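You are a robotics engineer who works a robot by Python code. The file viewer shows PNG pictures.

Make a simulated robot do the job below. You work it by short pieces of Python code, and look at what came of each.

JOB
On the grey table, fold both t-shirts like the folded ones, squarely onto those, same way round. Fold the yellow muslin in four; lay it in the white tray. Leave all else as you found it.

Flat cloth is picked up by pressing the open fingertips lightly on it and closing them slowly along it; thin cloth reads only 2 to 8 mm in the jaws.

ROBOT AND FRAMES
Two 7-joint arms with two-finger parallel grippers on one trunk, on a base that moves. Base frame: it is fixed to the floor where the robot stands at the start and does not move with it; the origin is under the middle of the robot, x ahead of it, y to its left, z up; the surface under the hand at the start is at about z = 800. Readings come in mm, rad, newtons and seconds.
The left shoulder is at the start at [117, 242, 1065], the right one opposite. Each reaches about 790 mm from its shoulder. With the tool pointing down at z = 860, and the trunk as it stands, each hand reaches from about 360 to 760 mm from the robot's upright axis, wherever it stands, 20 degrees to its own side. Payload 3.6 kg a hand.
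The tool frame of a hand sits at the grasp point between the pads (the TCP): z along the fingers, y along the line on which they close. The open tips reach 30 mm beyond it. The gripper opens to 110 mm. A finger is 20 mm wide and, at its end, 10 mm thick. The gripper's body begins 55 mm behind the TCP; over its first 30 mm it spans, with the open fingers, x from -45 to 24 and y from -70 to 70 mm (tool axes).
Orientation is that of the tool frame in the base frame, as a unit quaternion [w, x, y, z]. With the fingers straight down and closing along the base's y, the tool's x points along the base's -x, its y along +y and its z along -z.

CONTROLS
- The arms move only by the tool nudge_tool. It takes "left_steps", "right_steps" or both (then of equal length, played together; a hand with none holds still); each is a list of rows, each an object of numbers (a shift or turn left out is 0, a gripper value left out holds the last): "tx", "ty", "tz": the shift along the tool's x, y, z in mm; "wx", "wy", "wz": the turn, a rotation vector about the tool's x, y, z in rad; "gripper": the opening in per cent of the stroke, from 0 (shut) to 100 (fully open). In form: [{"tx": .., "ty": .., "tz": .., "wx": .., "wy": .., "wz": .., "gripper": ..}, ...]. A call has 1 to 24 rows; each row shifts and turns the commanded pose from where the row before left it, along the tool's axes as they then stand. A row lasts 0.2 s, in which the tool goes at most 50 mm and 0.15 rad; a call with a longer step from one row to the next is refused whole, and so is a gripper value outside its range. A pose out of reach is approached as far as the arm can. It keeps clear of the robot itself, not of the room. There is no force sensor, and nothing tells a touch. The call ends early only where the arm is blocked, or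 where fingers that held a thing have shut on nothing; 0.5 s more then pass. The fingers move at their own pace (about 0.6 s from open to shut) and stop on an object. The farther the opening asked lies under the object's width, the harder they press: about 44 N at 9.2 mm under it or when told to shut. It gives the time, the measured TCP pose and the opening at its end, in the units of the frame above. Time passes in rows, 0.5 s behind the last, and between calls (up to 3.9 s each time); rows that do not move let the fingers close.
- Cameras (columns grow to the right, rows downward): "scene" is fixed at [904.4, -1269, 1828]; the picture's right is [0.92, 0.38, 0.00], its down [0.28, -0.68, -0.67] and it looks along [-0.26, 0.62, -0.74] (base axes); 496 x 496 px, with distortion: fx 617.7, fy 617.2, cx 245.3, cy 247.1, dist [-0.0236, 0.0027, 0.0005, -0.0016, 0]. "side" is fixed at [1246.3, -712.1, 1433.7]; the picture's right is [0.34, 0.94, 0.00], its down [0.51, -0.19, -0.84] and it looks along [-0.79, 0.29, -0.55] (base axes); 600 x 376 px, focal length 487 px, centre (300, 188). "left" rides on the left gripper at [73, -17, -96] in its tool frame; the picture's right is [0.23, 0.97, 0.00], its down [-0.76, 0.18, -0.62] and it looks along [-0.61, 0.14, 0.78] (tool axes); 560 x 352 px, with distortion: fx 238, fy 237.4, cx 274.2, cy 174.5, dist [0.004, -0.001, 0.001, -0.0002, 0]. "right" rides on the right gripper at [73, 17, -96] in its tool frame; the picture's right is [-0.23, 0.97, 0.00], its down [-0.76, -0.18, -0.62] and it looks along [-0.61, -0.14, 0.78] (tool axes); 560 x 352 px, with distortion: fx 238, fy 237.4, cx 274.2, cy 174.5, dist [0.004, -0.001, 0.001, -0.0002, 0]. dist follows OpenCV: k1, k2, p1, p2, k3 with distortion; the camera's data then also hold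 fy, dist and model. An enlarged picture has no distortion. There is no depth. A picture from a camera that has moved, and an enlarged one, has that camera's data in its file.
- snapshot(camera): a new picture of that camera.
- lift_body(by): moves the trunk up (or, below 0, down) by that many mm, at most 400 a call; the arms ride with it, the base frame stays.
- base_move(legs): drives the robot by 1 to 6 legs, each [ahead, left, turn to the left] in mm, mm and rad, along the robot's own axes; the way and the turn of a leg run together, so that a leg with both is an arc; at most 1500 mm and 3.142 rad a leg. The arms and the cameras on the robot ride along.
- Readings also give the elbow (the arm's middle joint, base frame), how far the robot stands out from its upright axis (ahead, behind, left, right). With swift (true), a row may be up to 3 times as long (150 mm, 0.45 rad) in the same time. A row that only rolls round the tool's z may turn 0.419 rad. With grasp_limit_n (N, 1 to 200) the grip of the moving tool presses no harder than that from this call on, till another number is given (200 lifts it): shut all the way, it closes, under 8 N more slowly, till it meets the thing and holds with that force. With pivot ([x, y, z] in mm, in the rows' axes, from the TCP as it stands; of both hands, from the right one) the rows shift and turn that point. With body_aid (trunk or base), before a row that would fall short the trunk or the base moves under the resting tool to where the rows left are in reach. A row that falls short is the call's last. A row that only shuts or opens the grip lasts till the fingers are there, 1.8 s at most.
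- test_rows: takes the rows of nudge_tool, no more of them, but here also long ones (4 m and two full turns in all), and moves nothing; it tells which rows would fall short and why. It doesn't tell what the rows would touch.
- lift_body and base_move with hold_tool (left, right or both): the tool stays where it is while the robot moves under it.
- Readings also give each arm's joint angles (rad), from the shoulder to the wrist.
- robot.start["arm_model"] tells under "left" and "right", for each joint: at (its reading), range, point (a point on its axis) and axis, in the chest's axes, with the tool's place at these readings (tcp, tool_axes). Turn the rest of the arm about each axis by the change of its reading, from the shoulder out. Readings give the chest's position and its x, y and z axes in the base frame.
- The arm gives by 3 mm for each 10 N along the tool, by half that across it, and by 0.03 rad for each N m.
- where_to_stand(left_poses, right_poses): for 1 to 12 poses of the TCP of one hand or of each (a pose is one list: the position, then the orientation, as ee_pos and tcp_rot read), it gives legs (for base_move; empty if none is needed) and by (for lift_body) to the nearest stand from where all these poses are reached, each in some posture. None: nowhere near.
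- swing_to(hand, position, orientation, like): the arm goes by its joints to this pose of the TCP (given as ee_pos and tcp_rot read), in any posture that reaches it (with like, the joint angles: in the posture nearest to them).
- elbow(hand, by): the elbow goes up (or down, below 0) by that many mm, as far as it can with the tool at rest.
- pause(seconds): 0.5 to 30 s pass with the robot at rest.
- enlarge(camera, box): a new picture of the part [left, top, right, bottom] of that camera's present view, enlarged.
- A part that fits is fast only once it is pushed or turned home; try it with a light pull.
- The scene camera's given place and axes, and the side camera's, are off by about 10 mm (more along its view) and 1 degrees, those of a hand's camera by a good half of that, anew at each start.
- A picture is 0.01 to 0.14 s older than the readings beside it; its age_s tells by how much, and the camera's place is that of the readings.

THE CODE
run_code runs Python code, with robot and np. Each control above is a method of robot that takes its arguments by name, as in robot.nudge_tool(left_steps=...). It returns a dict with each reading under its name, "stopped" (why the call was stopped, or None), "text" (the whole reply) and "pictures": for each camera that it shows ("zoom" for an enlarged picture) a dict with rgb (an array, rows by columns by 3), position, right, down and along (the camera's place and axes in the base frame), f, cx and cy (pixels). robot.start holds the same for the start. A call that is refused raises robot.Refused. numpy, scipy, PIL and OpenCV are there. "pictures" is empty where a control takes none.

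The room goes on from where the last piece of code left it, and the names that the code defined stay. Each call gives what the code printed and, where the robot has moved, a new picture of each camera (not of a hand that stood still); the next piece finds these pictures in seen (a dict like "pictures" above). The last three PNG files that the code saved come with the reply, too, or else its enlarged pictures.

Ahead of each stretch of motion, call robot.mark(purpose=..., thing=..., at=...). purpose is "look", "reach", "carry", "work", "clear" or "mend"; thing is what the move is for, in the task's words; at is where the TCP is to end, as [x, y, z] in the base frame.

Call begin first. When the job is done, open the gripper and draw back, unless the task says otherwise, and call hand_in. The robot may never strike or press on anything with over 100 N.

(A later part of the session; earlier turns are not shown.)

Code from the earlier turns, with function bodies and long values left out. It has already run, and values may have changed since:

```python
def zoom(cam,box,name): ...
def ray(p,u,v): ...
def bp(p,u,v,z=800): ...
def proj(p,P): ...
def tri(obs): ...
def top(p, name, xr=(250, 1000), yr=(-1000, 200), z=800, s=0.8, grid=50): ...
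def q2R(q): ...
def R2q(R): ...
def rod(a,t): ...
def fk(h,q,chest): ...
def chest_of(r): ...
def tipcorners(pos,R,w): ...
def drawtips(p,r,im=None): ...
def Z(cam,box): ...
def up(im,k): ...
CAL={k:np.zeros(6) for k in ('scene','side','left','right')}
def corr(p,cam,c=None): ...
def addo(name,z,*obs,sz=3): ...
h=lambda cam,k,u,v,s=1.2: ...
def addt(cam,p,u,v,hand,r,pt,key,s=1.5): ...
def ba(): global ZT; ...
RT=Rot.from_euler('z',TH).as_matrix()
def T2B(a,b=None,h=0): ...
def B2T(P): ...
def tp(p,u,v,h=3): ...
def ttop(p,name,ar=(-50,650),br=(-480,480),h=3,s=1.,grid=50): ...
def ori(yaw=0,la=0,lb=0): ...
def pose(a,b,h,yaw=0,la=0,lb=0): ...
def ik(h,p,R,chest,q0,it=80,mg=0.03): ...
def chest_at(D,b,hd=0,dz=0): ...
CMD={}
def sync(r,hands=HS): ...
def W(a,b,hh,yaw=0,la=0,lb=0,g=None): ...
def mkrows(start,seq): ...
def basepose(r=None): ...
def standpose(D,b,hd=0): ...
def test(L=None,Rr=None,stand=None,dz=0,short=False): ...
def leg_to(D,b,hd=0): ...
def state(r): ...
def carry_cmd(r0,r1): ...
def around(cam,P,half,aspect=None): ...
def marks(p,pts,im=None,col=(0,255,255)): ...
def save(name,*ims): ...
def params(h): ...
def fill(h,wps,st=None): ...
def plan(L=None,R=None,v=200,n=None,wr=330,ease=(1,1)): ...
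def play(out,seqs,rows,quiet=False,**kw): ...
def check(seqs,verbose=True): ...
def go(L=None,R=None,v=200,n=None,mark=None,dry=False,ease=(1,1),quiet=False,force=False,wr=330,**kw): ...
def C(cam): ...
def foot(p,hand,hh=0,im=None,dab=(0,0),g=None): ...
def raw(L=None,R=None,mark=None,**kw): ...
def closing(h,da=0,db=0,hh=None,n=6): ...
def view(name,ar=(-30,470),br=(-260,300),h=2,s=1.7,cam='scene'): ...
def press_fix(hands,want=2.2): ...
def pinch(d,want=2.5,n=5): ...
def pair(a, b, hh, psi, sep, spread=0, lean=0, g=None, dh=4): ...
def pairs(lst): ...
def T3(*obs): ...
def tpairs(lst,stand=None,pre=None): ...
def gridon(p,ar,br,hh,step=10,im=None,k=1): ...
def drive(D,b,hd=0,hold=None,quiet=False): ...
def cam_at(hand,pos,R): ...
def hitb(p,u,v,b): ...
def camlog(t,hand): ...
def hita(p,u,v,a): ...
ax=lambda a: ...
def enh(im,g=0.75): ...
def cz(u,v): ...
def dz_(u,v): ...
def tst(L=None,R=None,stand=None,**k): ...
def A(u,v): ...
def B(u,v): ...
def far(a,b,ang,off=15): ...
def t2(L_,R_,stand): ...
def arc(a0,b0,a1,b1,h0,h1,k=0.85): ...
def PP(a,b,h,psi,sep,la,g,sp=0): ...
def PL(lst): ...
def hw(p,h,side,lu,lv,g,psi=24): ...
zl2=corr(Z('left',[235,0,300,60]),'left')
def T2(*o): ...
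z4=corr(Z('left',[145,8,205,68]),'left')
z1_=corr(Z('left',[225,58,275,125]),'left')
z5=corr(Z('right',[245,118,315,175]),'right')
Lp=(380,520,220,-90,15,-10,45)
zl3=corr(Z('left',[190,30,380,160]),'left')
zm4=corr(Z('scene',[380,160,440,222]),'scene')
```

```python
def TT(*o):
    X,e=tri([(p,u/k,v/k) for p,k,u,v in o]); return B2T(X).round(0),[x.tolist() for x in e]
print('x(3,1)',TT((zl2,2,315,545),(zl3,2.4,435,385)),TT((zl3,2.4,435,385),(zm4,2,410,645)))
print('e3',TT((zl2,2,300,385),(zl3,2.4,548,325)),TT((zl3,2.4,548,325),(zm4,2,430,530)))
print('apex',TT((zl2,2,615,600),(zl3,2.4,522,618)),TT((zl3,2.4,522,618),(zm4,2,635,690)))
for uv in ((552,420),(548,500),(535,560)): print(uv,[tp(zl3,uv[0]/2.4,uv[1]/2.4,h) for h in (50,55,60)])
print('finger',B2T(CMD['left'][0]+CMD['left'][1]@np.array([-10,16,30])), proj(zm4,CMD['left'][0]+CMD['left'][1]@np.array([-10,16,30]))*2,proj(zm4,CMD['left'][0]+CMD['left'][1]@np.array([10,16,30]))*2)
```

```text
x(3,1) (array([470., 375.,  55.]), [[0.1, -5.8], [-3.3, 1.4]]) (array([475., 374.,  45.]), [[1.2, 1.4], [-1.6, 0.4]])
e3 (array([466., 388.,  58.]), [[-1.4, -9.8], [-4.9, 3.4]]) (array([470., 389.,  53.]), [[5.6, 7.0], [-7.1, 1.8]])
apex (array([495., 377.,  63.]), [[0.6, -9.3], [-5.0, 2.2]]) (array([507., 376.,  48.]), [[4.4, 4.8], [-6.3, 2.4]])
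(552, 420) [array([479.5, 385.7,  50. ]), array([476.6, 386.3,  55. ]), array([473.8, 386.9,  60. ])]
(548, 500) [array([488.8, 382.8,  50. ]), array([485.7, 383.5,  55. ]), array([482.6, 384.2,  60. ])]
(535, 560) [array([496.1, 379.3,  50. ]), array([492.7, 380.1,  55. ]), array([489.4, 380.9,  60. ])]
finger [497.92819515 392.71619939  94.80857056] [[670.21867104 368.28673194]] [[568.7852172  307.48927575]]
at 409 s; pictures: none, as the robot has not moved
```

```python
r=go(L=[(488,382.5,62,-28,10,0,22),(491,382,40,-28,10,0,22)],v=80,mark=('reach','yellow muslin'),quiet=True)
za=corr(Z('left',[190,60,380,190]),'left')
r=raw(L=[(491,382,39,-28,10,0,g) for g in (15,8,0,0)])
zb=corr(Z('left',[190,60,380,190]),'left'); save('z1',up(enh(za['rgb'],.8),1.7),up(enh(zb['rgb'],.8),1.7))
zm4=corr(Z('scene',[380,170,440,232]),'scene'); save('z2',up(zm4['rgb'],1.5))
```

```text
4 rows
t=411.9 base D=222 b=278 hd=-0.2 chest z=1071
 left tip [490.5 381.7  38.8] err [-0.4 -0.3 -0.1] rot 0.003 grip 1.6 elbow [207. 530. 216.] q [ 1.64  0.11 -1.1   0.84  1.66 -1.97  0.78]
 right tip [380.1 165.7 214.4] err [-0.1 -0.3 -0.1] rot 0.003 grip 38.0 elbow [185. -66. 326.] q [ 2.02  0.43 -1.3   1.51  2.31 -2.27  0.33]
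at 412 s; pictures: scene, left, side, z1.png, z2.png
```

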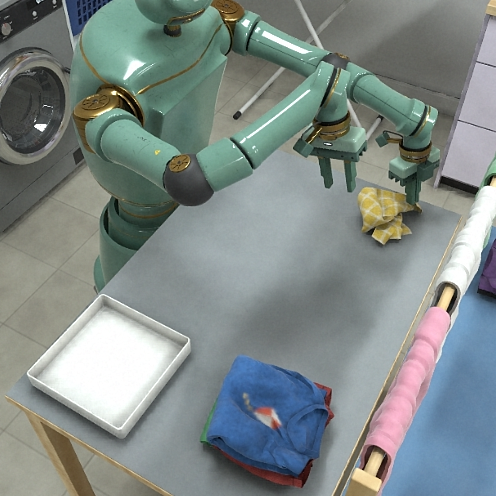

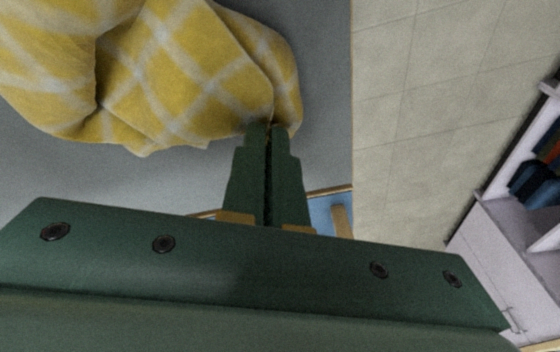

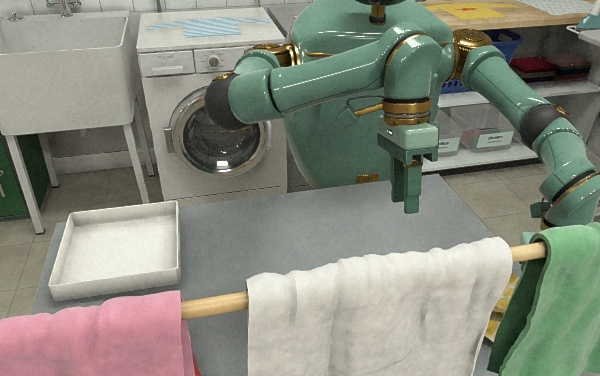

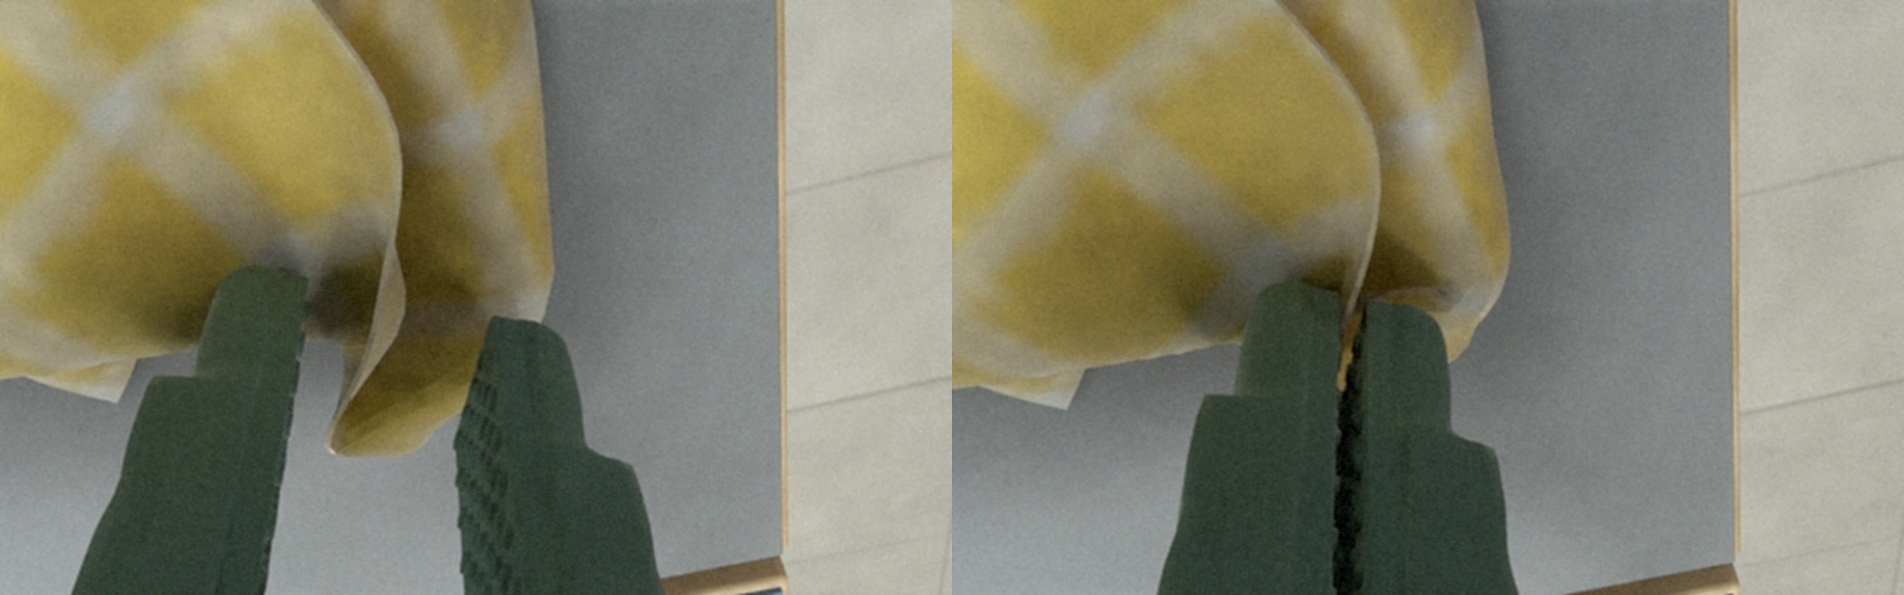

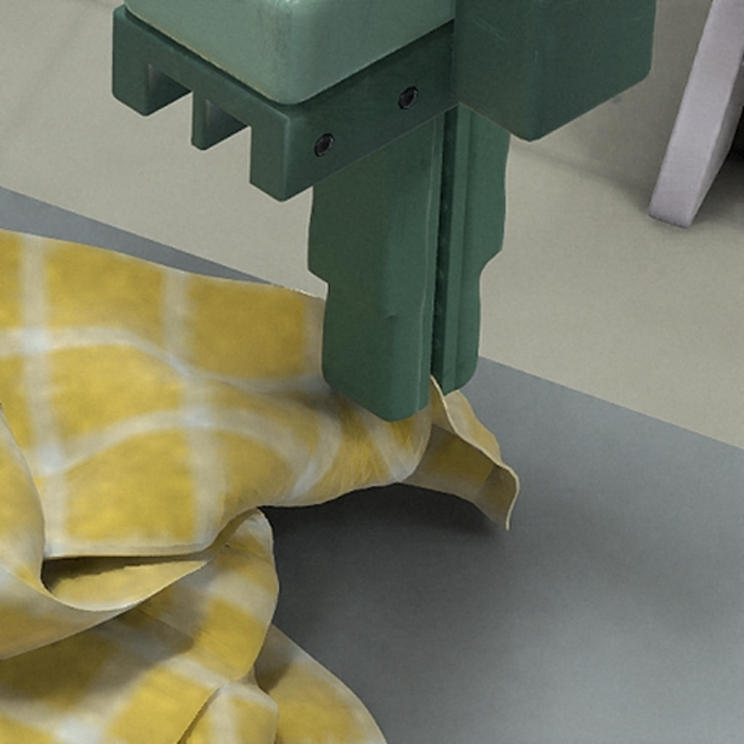

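```python
L_=[(484,382,110,-30,12,0,0),(440,370,250,-55,20,-4,0),(370,352,360,-80,28,-10,0),(330,345,405,-90,30,-14,0)]
R_=[(360,158,218,89,14,3,38),(315,135,232,90,15,12,38),(275,110,248,90,16,21,38),(255,100,255,90,16,25,38)]
r=go(L=L_,R=R_,v=170,mark=('carry','yellow muslin','left'))
r=robot.pause(seconds=1.0)
zm4=corr(Z('scene',[280,40,450,250]),'scene'); save('z1',up(zm4['rgb'],2))
zs4=corr(Z('side',[400,60,600,300]),'side'); save('z2',up(zs4['rgb'],2))
```

```text
15 rows
t=415.5 base D=222 b=279 hd=-0.2 chest z=1071
 left tip [329.3 345.1 405.5] err [-0.8  0.1  0.5] rot 0.004 grip 1.6 elbow [168. 607. 398.] q [ 2.25  0.36 -1.    1.53  2.42 -2.4   0.54]
 right tip [254.   99.8 256.1] err [-1.  -0.2  1.1] rot 0.002 grip 38.0 elbow [  88. -209.  290.] q [ 1.87  0.98 -0.94  2.09  2.49 -1.97  0.27]
at 417 s; pictures: scene, right, left, side, z1.png, z2.png
```

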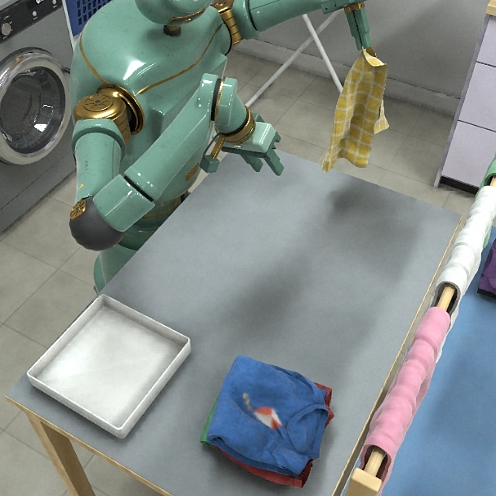

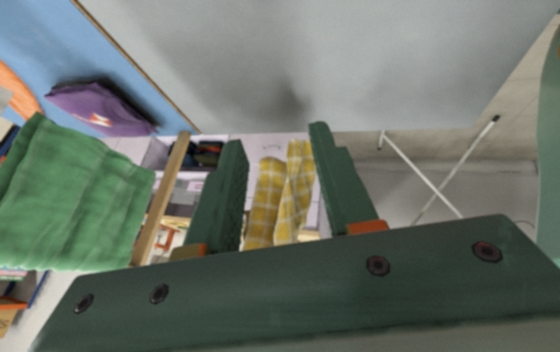

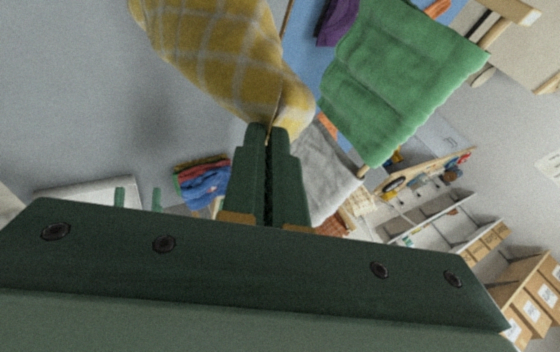

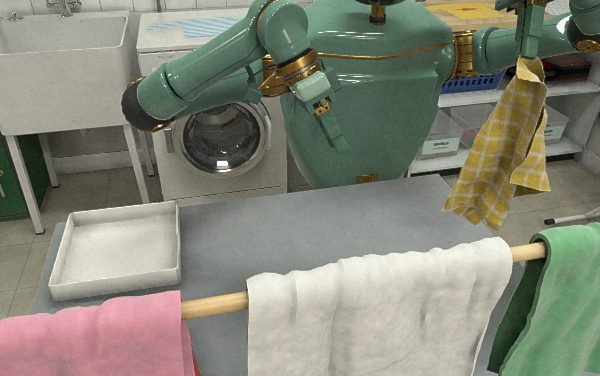

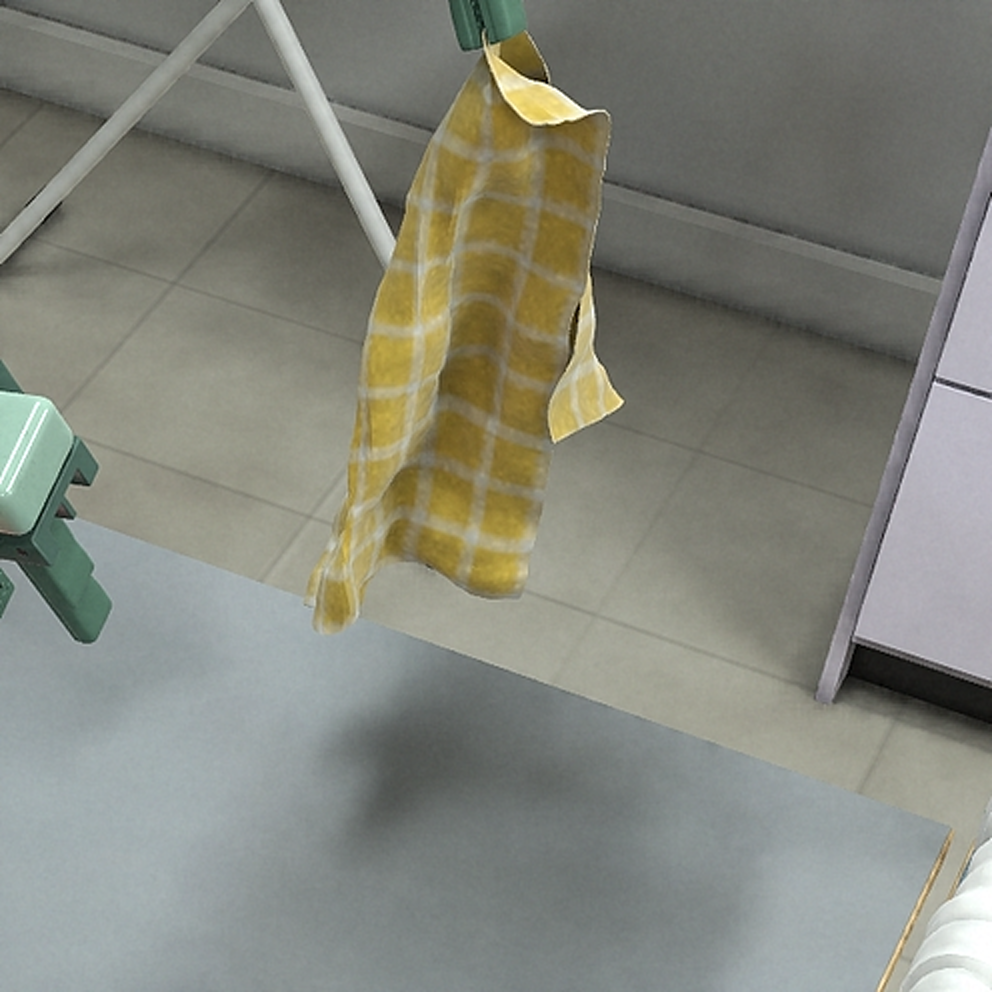

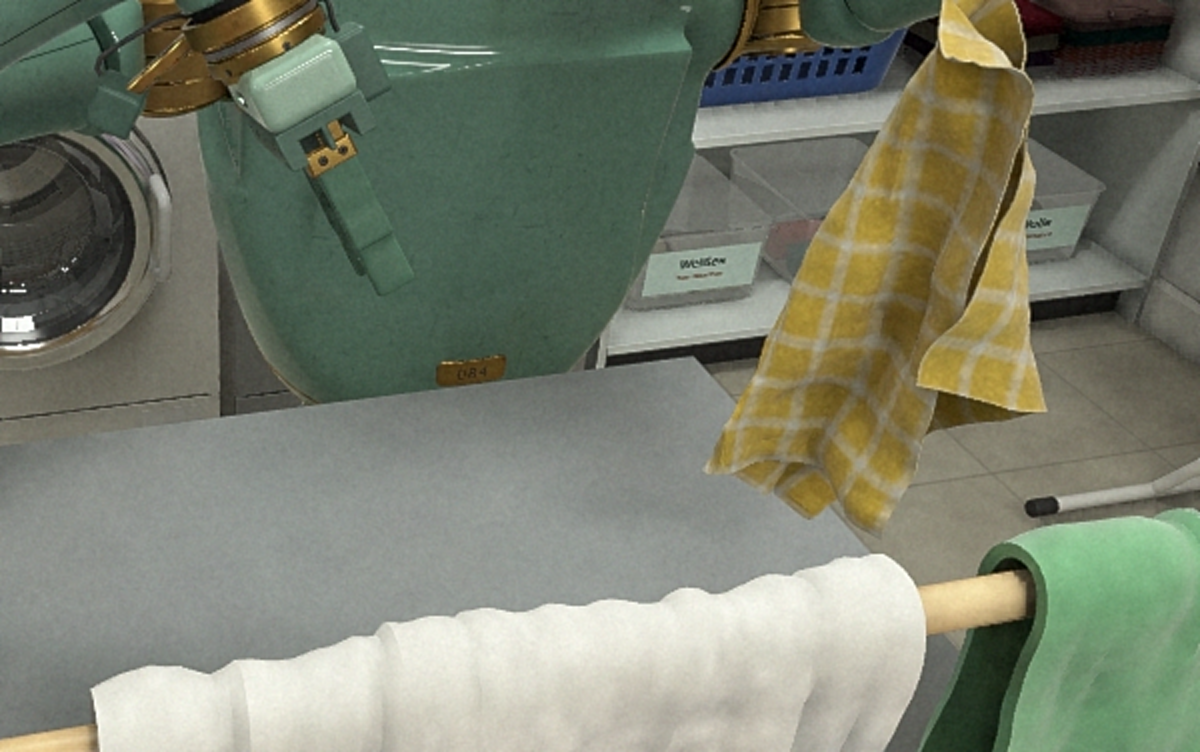

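```python
zA=corr(Z('scene',[310,35,410,180]),'scene'); zB=corr(Z('side',[430,30,580,240]),'side')
save('z1',up(zA['rgb'],2)); save('z2',up(zB['rgb'],2.6))
zC=corr(Z('right',[220,120,340,260]),'right'); save('z3',up(zC['rgb'],2.4))
```

```text
at 419 s; pictures: z1.png, z2.png, z3.png
```

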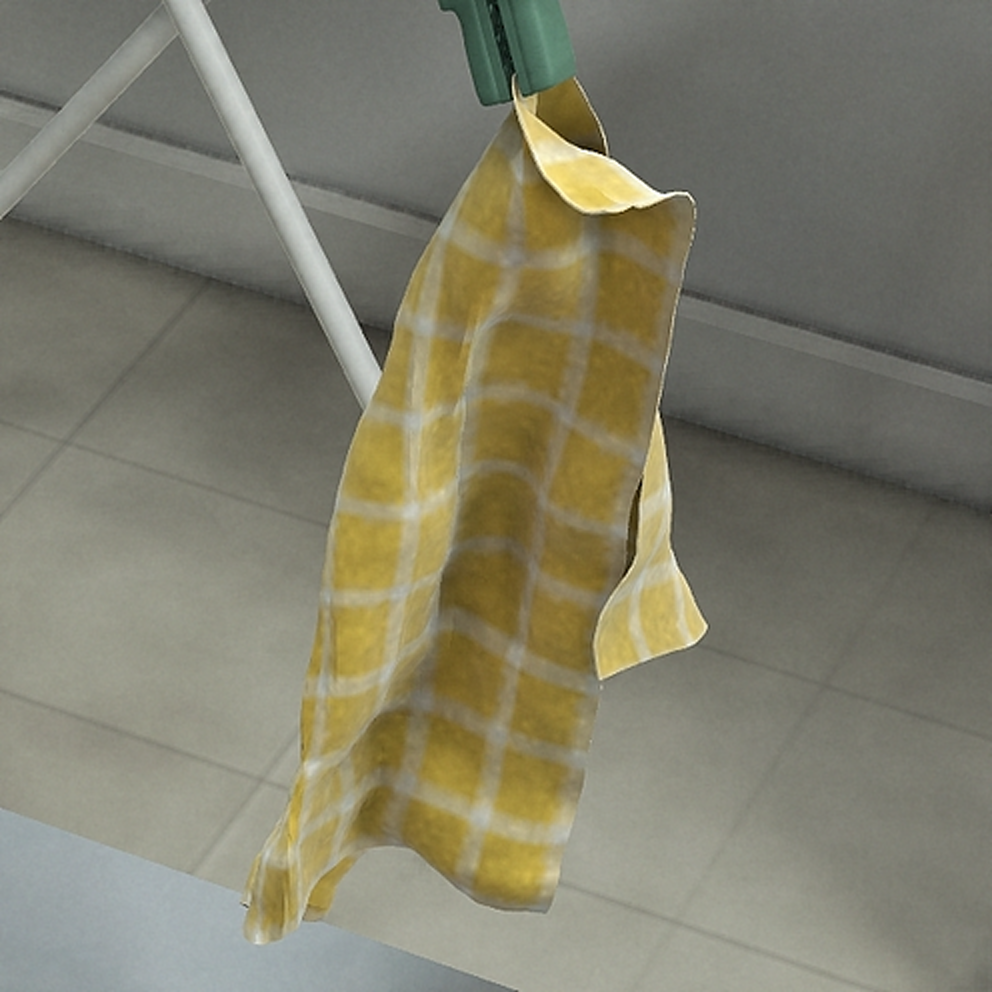

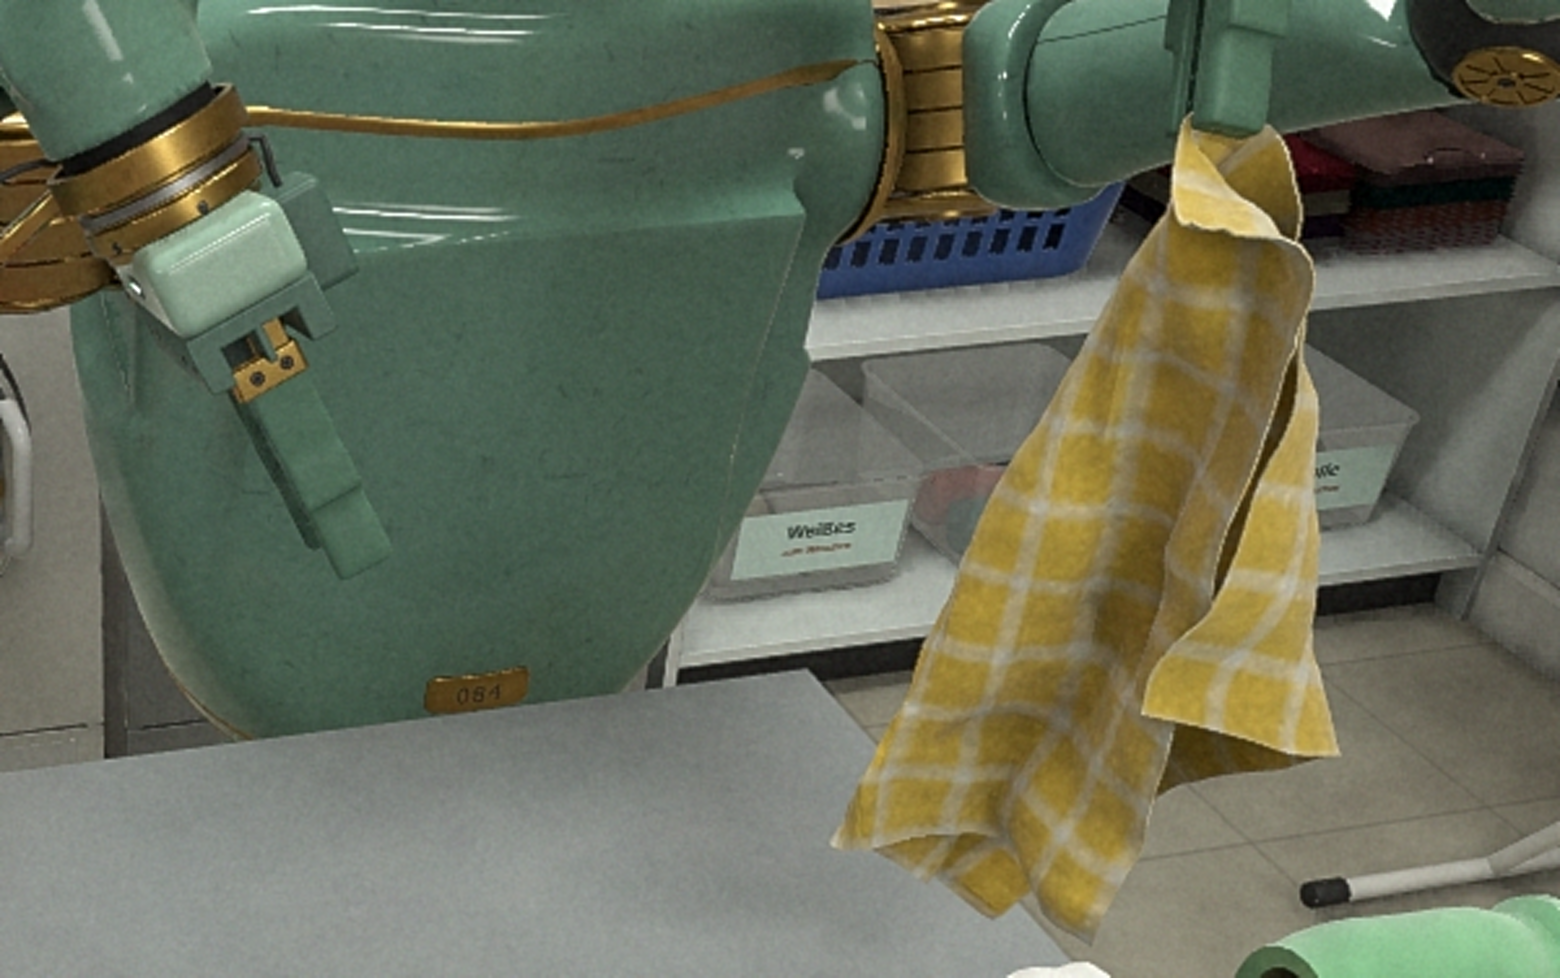

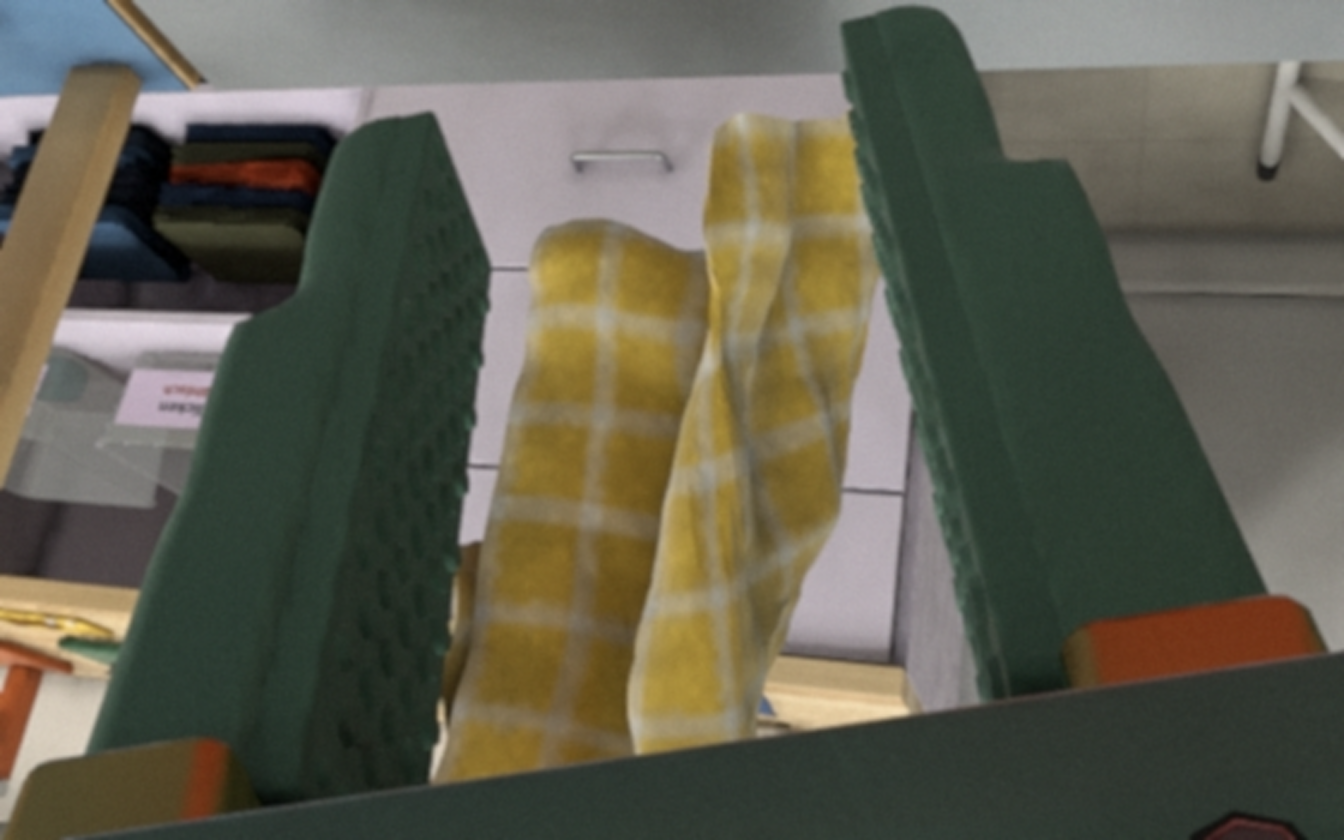

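```python
pts=dict(tipF=((520,97),(1198,127)),ear=((692,197),(1303,250)),earmid=((590,212),(1195,228)),e1=((672,280),(1303,310)),e2=((665,365),(1280,385)),x11=((590,240),(1240,300)),x21=((515,262),(1160,290)),x12=((582,330),(1222,375)),
 LL=((600,680),(1143,714)),LL1=((633,667),(1222,730)),LL2=((686,647),(1290,745)),LLp=((707,628),(1339,755)),LLx=((645,578),(1235,660)),LLe=((610,600),(1180,642)),C1=((550,910),(1090,943)),C1x=((484,815),(1062,832)),P=((258,943),(835,847)))
for k_,(s,d) in pts.items(): print(k_,TT((zA,2,*s),(zB,2.6,*d)))
print(B2T(CMD['left'][0]+CMD['left'][1]@np.array([-10,5,30])),CAL['side'],CAL['scene'])
```

```text
tipF (array([328., 344., 408.]), [[0.9, -2.2], [-1.2, 1.4]])
ear (array([381., 350., 388.]), [[0.3, -0.8], [-0.5, 0.5]])
earmid (array([359., 329., 388.]), [[0.6, -1.5], [-0.8, 0.9]])
e1 (array([380., 354., 364.]), [[3.7, -9.1], [-5.1, 5.5]])
e2 (array([384., 350., 340.]), [[4.1, -10.8], [-5.9, 6.5]])
x11 (array([351., 358., 360.]), [[-0.1, 0.3], [0.1, -0.2]])
x21 (array([336., 340., 358.]), [[0.3, -0.8], [-0.4, 0.5]])
x12 (array([355., 355., 334.]), [[1.0, -2.8], [-1.4, 1.7]])
LL (array([387., 336., 228.]), [[0.2, -0.8], [-0.4, 0.5]])
LL1 (array([388., 367., 216.]), [[1.0, -3.9], [-1.9, 2.3]])
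LL2 (array([399., 386., 215.]), [[0.8, -3.0], [-1.5, 1.7]])
LLp (array([400., 407., 208.]), [[0.6, -2.2], [-1.1, 1.3]])
LLx (array([386., 367., 246.]), [[-0.3, 1.0], [0.5, -0.6]])
LLe (array([382., 346., 252.]), [[0.5, -2.0], [-1.0, 1.2]])
C1 (array([383., 344., 126.]), [[0.0, -0.1], [-0.0, 0.1]])
C1x (array([356., 342., 157.]), [[0.0, -0.1], [-0.1, 0.1]])
P (array([304., 284., 123.]), [[0.0, -0.3], [-0.1, 0.2]])
[333.71137256 335.60135947 409.7844822 ] [ 6.70624259e+00 -5.86133038e+00 -4.37475257e+00 -5.07083150e-03
 -1.05949868e-03 -1.71081109e-03] [ 5.74410834e+00 -7.01972181e-01 -4.85885943e+00  1.51729895e-03
  3.10387659e-03 -7.79649430e-03]
at 419 s; pictures: none, as the robot has not moved
```

```python
for i,(u,v) in enumerate([(675,280),(660,368),(640,455),(622,530),(607,600),(597,690),(583,765),(568,840),(550,910)],1):
    p=tp(zA,u/2,v/2,388-29.2*i); print(i,p,(proj(zB,T2B(*p))[0]*2.6).round(0))
def HZ(a,b,h,phi,th_,g,yaw=None): return (a,b,h,phi if yaw is None else yaw,th_*np.cos(np.radians(phi)),th_*np.sin(np.radians(phi)),g)
for tip in ((386,352,238),(330,300,138)):
  for phi in (45,60,75,90,105):
    print(tip,phi,[t2(None,[HZ(*tip,phi,t_,30)],None)[:60][-25:] for t_ in (60,75,90)])
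```

```text
1 [380.5 352.7 358.8] [1281.  341.]
2 [381.4 352.1 329.6] [1256.  428.]
3 [381.3 349.8 300.4] [1225.  512.]
4 [379.7 352.3 271.2] [1206.  588.]
5 [378.4 356.2 242. ] [1192.  660.]
6 [382.6 349.9 212.8] [1161.  741.]
7 [383.2 349.  183.6] [1139.  812.]
8 [383.8 346.8 154.4] [1115.  881.]
9 [382.9 345.4 125.2] [1092.  944.]
(386, 352, 238) 45 ['every row is in reach', 'every row is in reach', 'every row is in reach']
(386, 352, 238) 60 ['every row is in reach', 'every row is in reach', 'every row is in reach']
(386, 352, 238) 75 ['every row is in reach', 'every row is in reach', 'every row is in reach']
(386, 352, 238) 90 ['every row is in reach', 'every row is in reach', 'every row is in reach']
(386, 352, 238) 105 ['every row is in reach', 'every row is in reach', 'every row is in reach']
(330, 300, 138) 45 ['every row is in reach', 'every row is in reach', 'every row is in reach']
(330, 300, 138) 60 ['every row is in reach', 'every row is in reach', 'every row is in reach']
(330, 300, 138) 75 ['every row is in reach', 'every row is in reach', 'every row is in reach']
(330, 300, 138) 90 ['every row is in reach', 'every row is in reach', 'every row is in reach']
(330, 300, 138) 105 ['every row is in reach', 'every row is in reach', 'every row is in reach']
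at 419 s; pictures: scene, side
```

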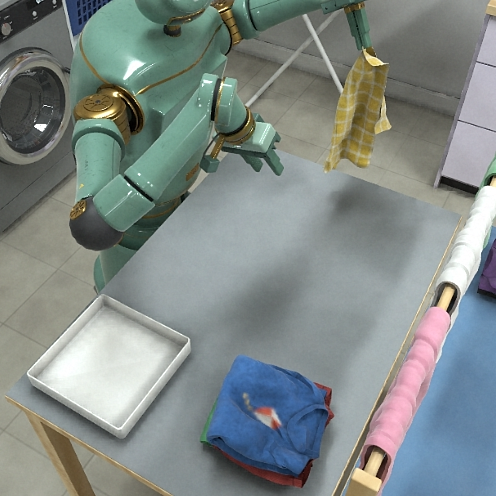

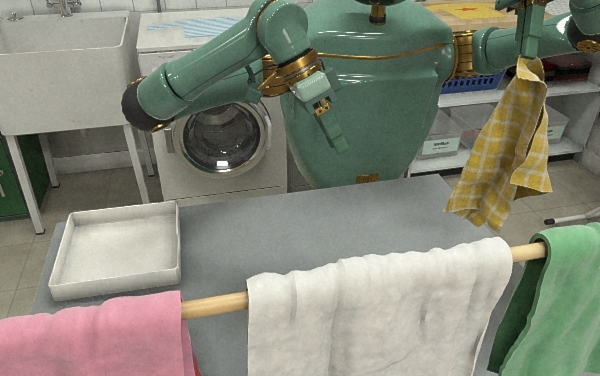

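```python
r=go(R=[(330,190,275,90,8,48,30),(385,280,262,90,0,66,26),(391,318,248,90,0,69,26)],v=170,mark=('reach','yellow muslin'))
zA=corr(Z('scene',[335,85,405,155]),'scene'); zB=corr(Z('side',[460,130,570,220]),'side'); zC=corr(Z('right',[200,70,360,200]),'right')
save('z1',up(zA['rgb'],2)); save('z2',up(zB['rgb'],2)); save('z3',up(zC['rgb'],2.4))
```

```text
11 rows
t=422.1 base D=222 b=278 hd=-0.2 chest z=1071
 left tip [329.8 344.9 405.1] err [-0.3 -0.1  0.1] rot 0.004 grip 1.6 elbow [168. 607. 398.] q [ 2.25  0.36 -1.    1.53  2.42 -2.4   0.54]
 right tip [390.  317.9 248.2] err [-1.1 -0.   0.3] rot 0.007 grip 27.2 elbow [188. -40. 186.] q [ 1.51  0.31 -0.76  1.36  2.26 -1.45 -0.3 ]
at 422 s; pictures: scene, right, side, z1.png, z2.png, z3.png
```

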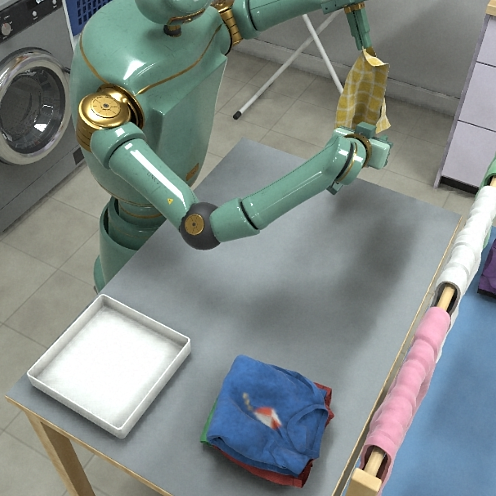

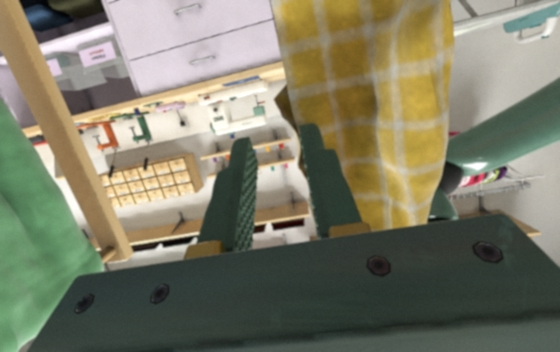

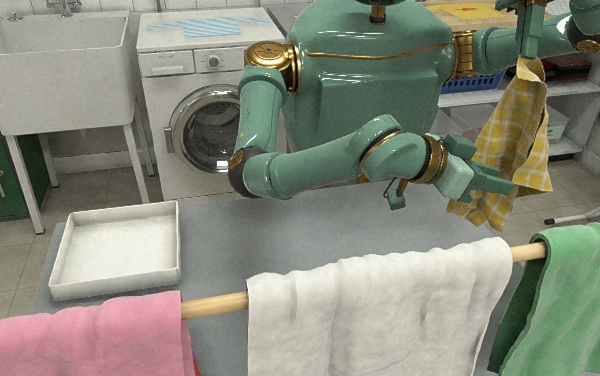

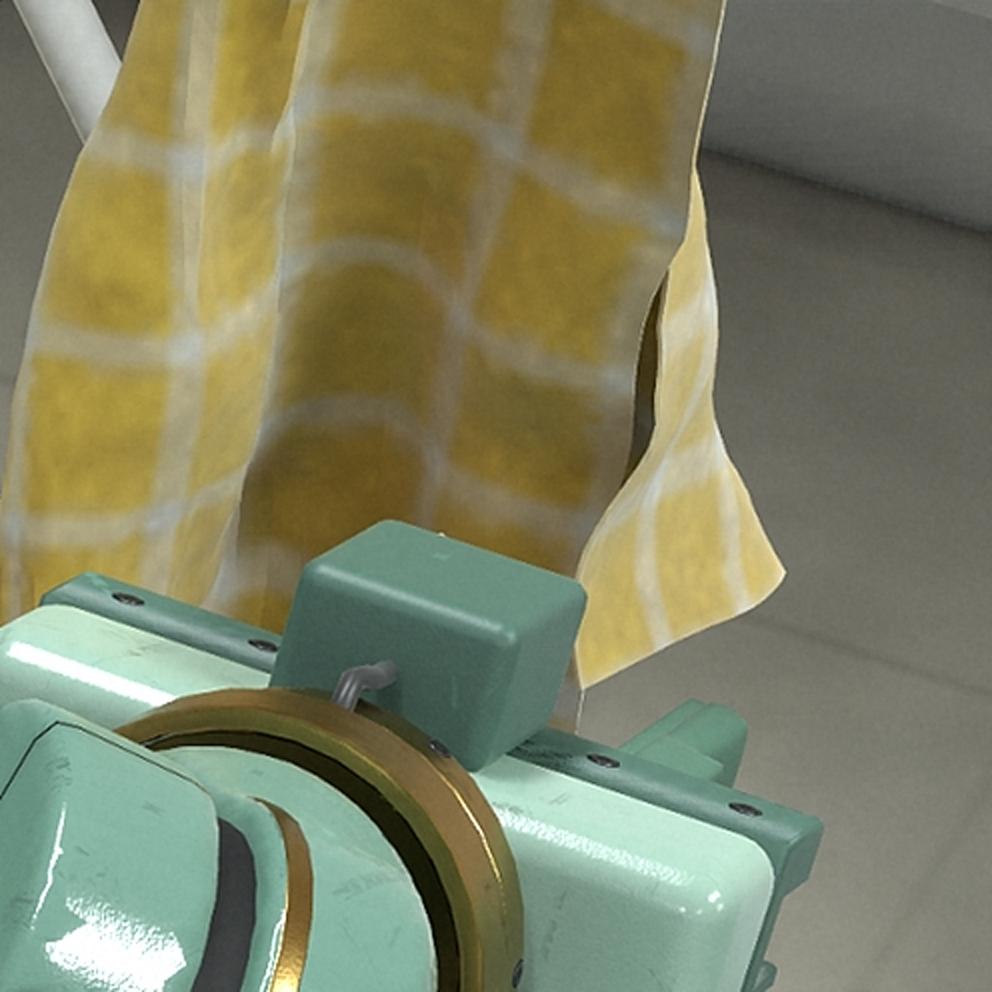

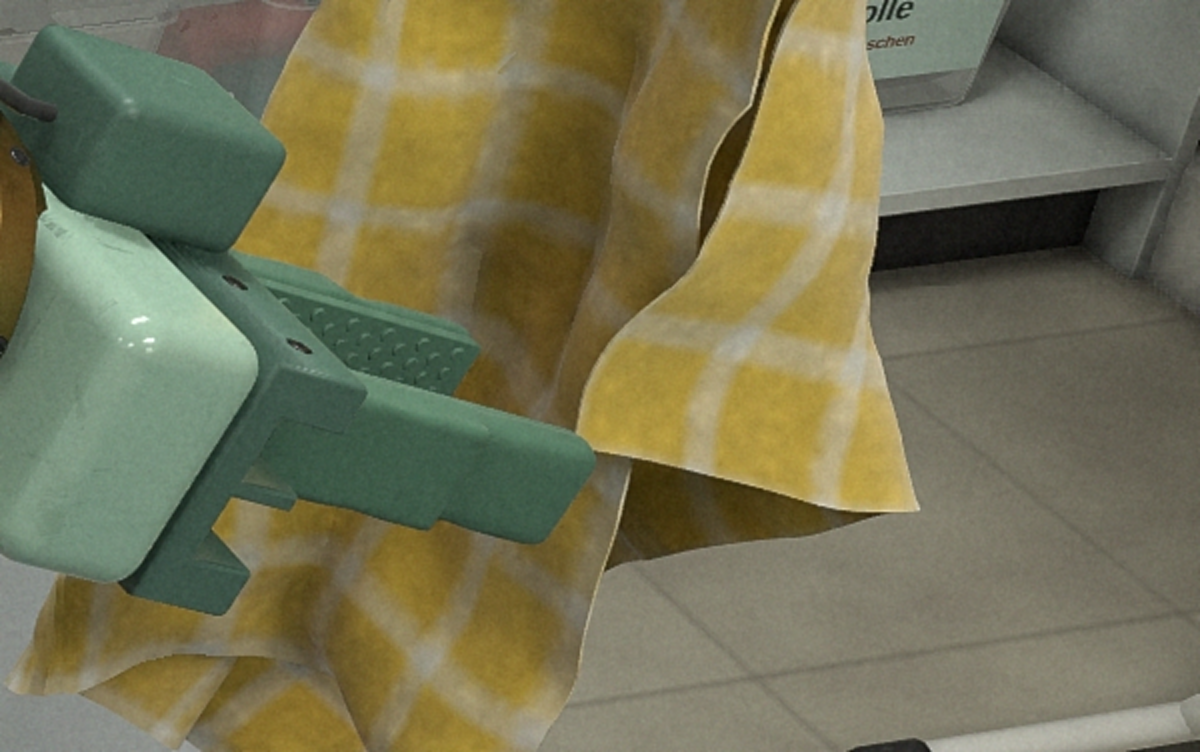

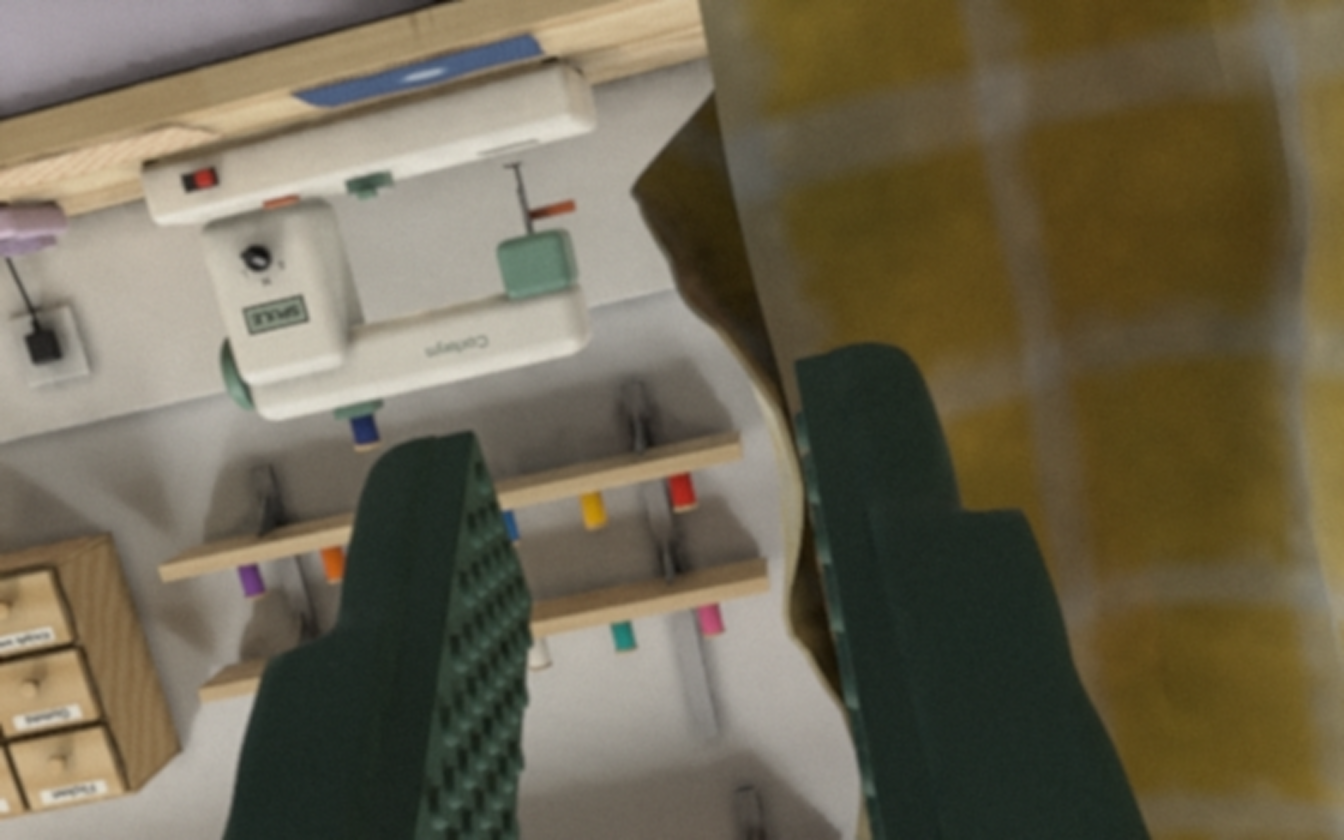

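```python
def tool(hand,X):
    p,R,g=CMD[hand]; return (R.T@(X-p)-[0,0,30]).round(1)
def TX(*o): return tri([(p,u/k,v/k) for p,k,u,v in o])
X,e=TX((zC,2.4,790,625),(zB,2,578,448)); print('LL',B2T(X).round(1),tool('right',X),e)
X,e=TX((zA,2,583,690),(zB,2,578,448)); print('LL',B2T(X).round(1),tool('right',X),e,proj(zC,X)*2.4)
X,e=TX((zC,2.4,635,190),(zB,2,918,510)); print('LLp',B2T(X).round(1),tool('right',X),e)
X,e=TX((zA,2,785,573),(zB,2,918,510)); print('LLp',B2T(X).round(1),tool('right',X),e,proj(zC,X)*2.4)
p,R,g=CMD['right']
for loc in ([-10,13.6,30],[10,13.6,30],[-10,-13.6,30],[-10,-23,30],[10,-23,30]): print(loc,(proj(zB,p+R@np.array(loc))*2).round(0),(proj(zA,p+R@np.array(loc))*2).round(0),(proj(zC,p+R@np.array(loc))*2.4).round(0))
print(RT.T@R)
```

```text
LL [393.4 322.  251.9] [-5.1 -2.4  2.3] [array([-57.3, -41.4]), array([-16.5, -40.5])]
LL [386.8 339.5 227.3] [11.7  4.2 27.5] [array([ 0.3, -1.3]), array([-0.7,  0.8])] [[676.93383712 234.8868277 ]]
LLp [398.3 406.8 217. ] [-2.9 -7.3 94. ] [array([-11.4, -10.4]), array([ -1.3, -13.3])]
LLp [396.6 410.6 208. ] [  4.1  -5.6 100.8] [array([ 1.1, -3.8]), array([-2.2,  2.5])] [[608.01735959  97.07962235]]
[-10, 13.6, 30] [[500. 297.]] [[513. 568.]] [[834. 549.]]
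[10, 13.6, 30] [[442. 388.]] [[475. 696.]] [[798. 355.]]
[-10, -13.6, 30] [[586. 374.]] [[686. 624.]] [[550. 605.]]
[-10, -23, 30] [[617. 401.]] [[747. 643.]] [[455. 623.]]
[10, -23, 30] [[556. 494.]] [[707. 772.]] [[386. 444.]]
[[-2.20655396e-16 -1.00000000e+00  3.38395933e-18]
 [-3.58367950e-01  8.40827144e-17  9.33580426e-01]
 [-9.33580426e-01  2.07296497e-16 -3.58367950e-01]]
at 422 s; pictures: none, as the robot has not moved
```

```python
r=go(R=[(386,336,250,90,0,69,27),(386,360,240.5,90,0,69,27)],v=70,mark=('reach','yellow muslin'))
zA=corr(Z('scene',[335,85,405,155]),'scene'); zB=corr(Z('side',[460,130,570,220]),'side'); zC=corr(Z('right',[200,70,360,200]),'right')
save('z1',up(zA['rgb'],1.5)); save('z2',up(zB['rgb'],2)); save('z3',up(enh(zC['rgb'],.7),2.4))
```

```text
5 rows
t=423.4 base D=222 b=278 hd=-0.2 chest z=1071
 left tip [329.8 345.  405.1] err [-0.3  0.   0.1] rot 0.004 grip 1.6 elbow [168. 607. 398.] q [ 2.25  0.36 -1.    1.53  2.42 -2.4   0.54]
 right tip [385.6 360.3 240.4] err [-0.4  0.4  0.1] rot 0.008 grip 27.2 elbow [194. -13. 184.] q [ 1.51  0.23 -0.79  1.35  2.17 -1.38 -0.29]
at 424 s; pictures: scene, right, side, z1.png, z2.png, z3.png
```

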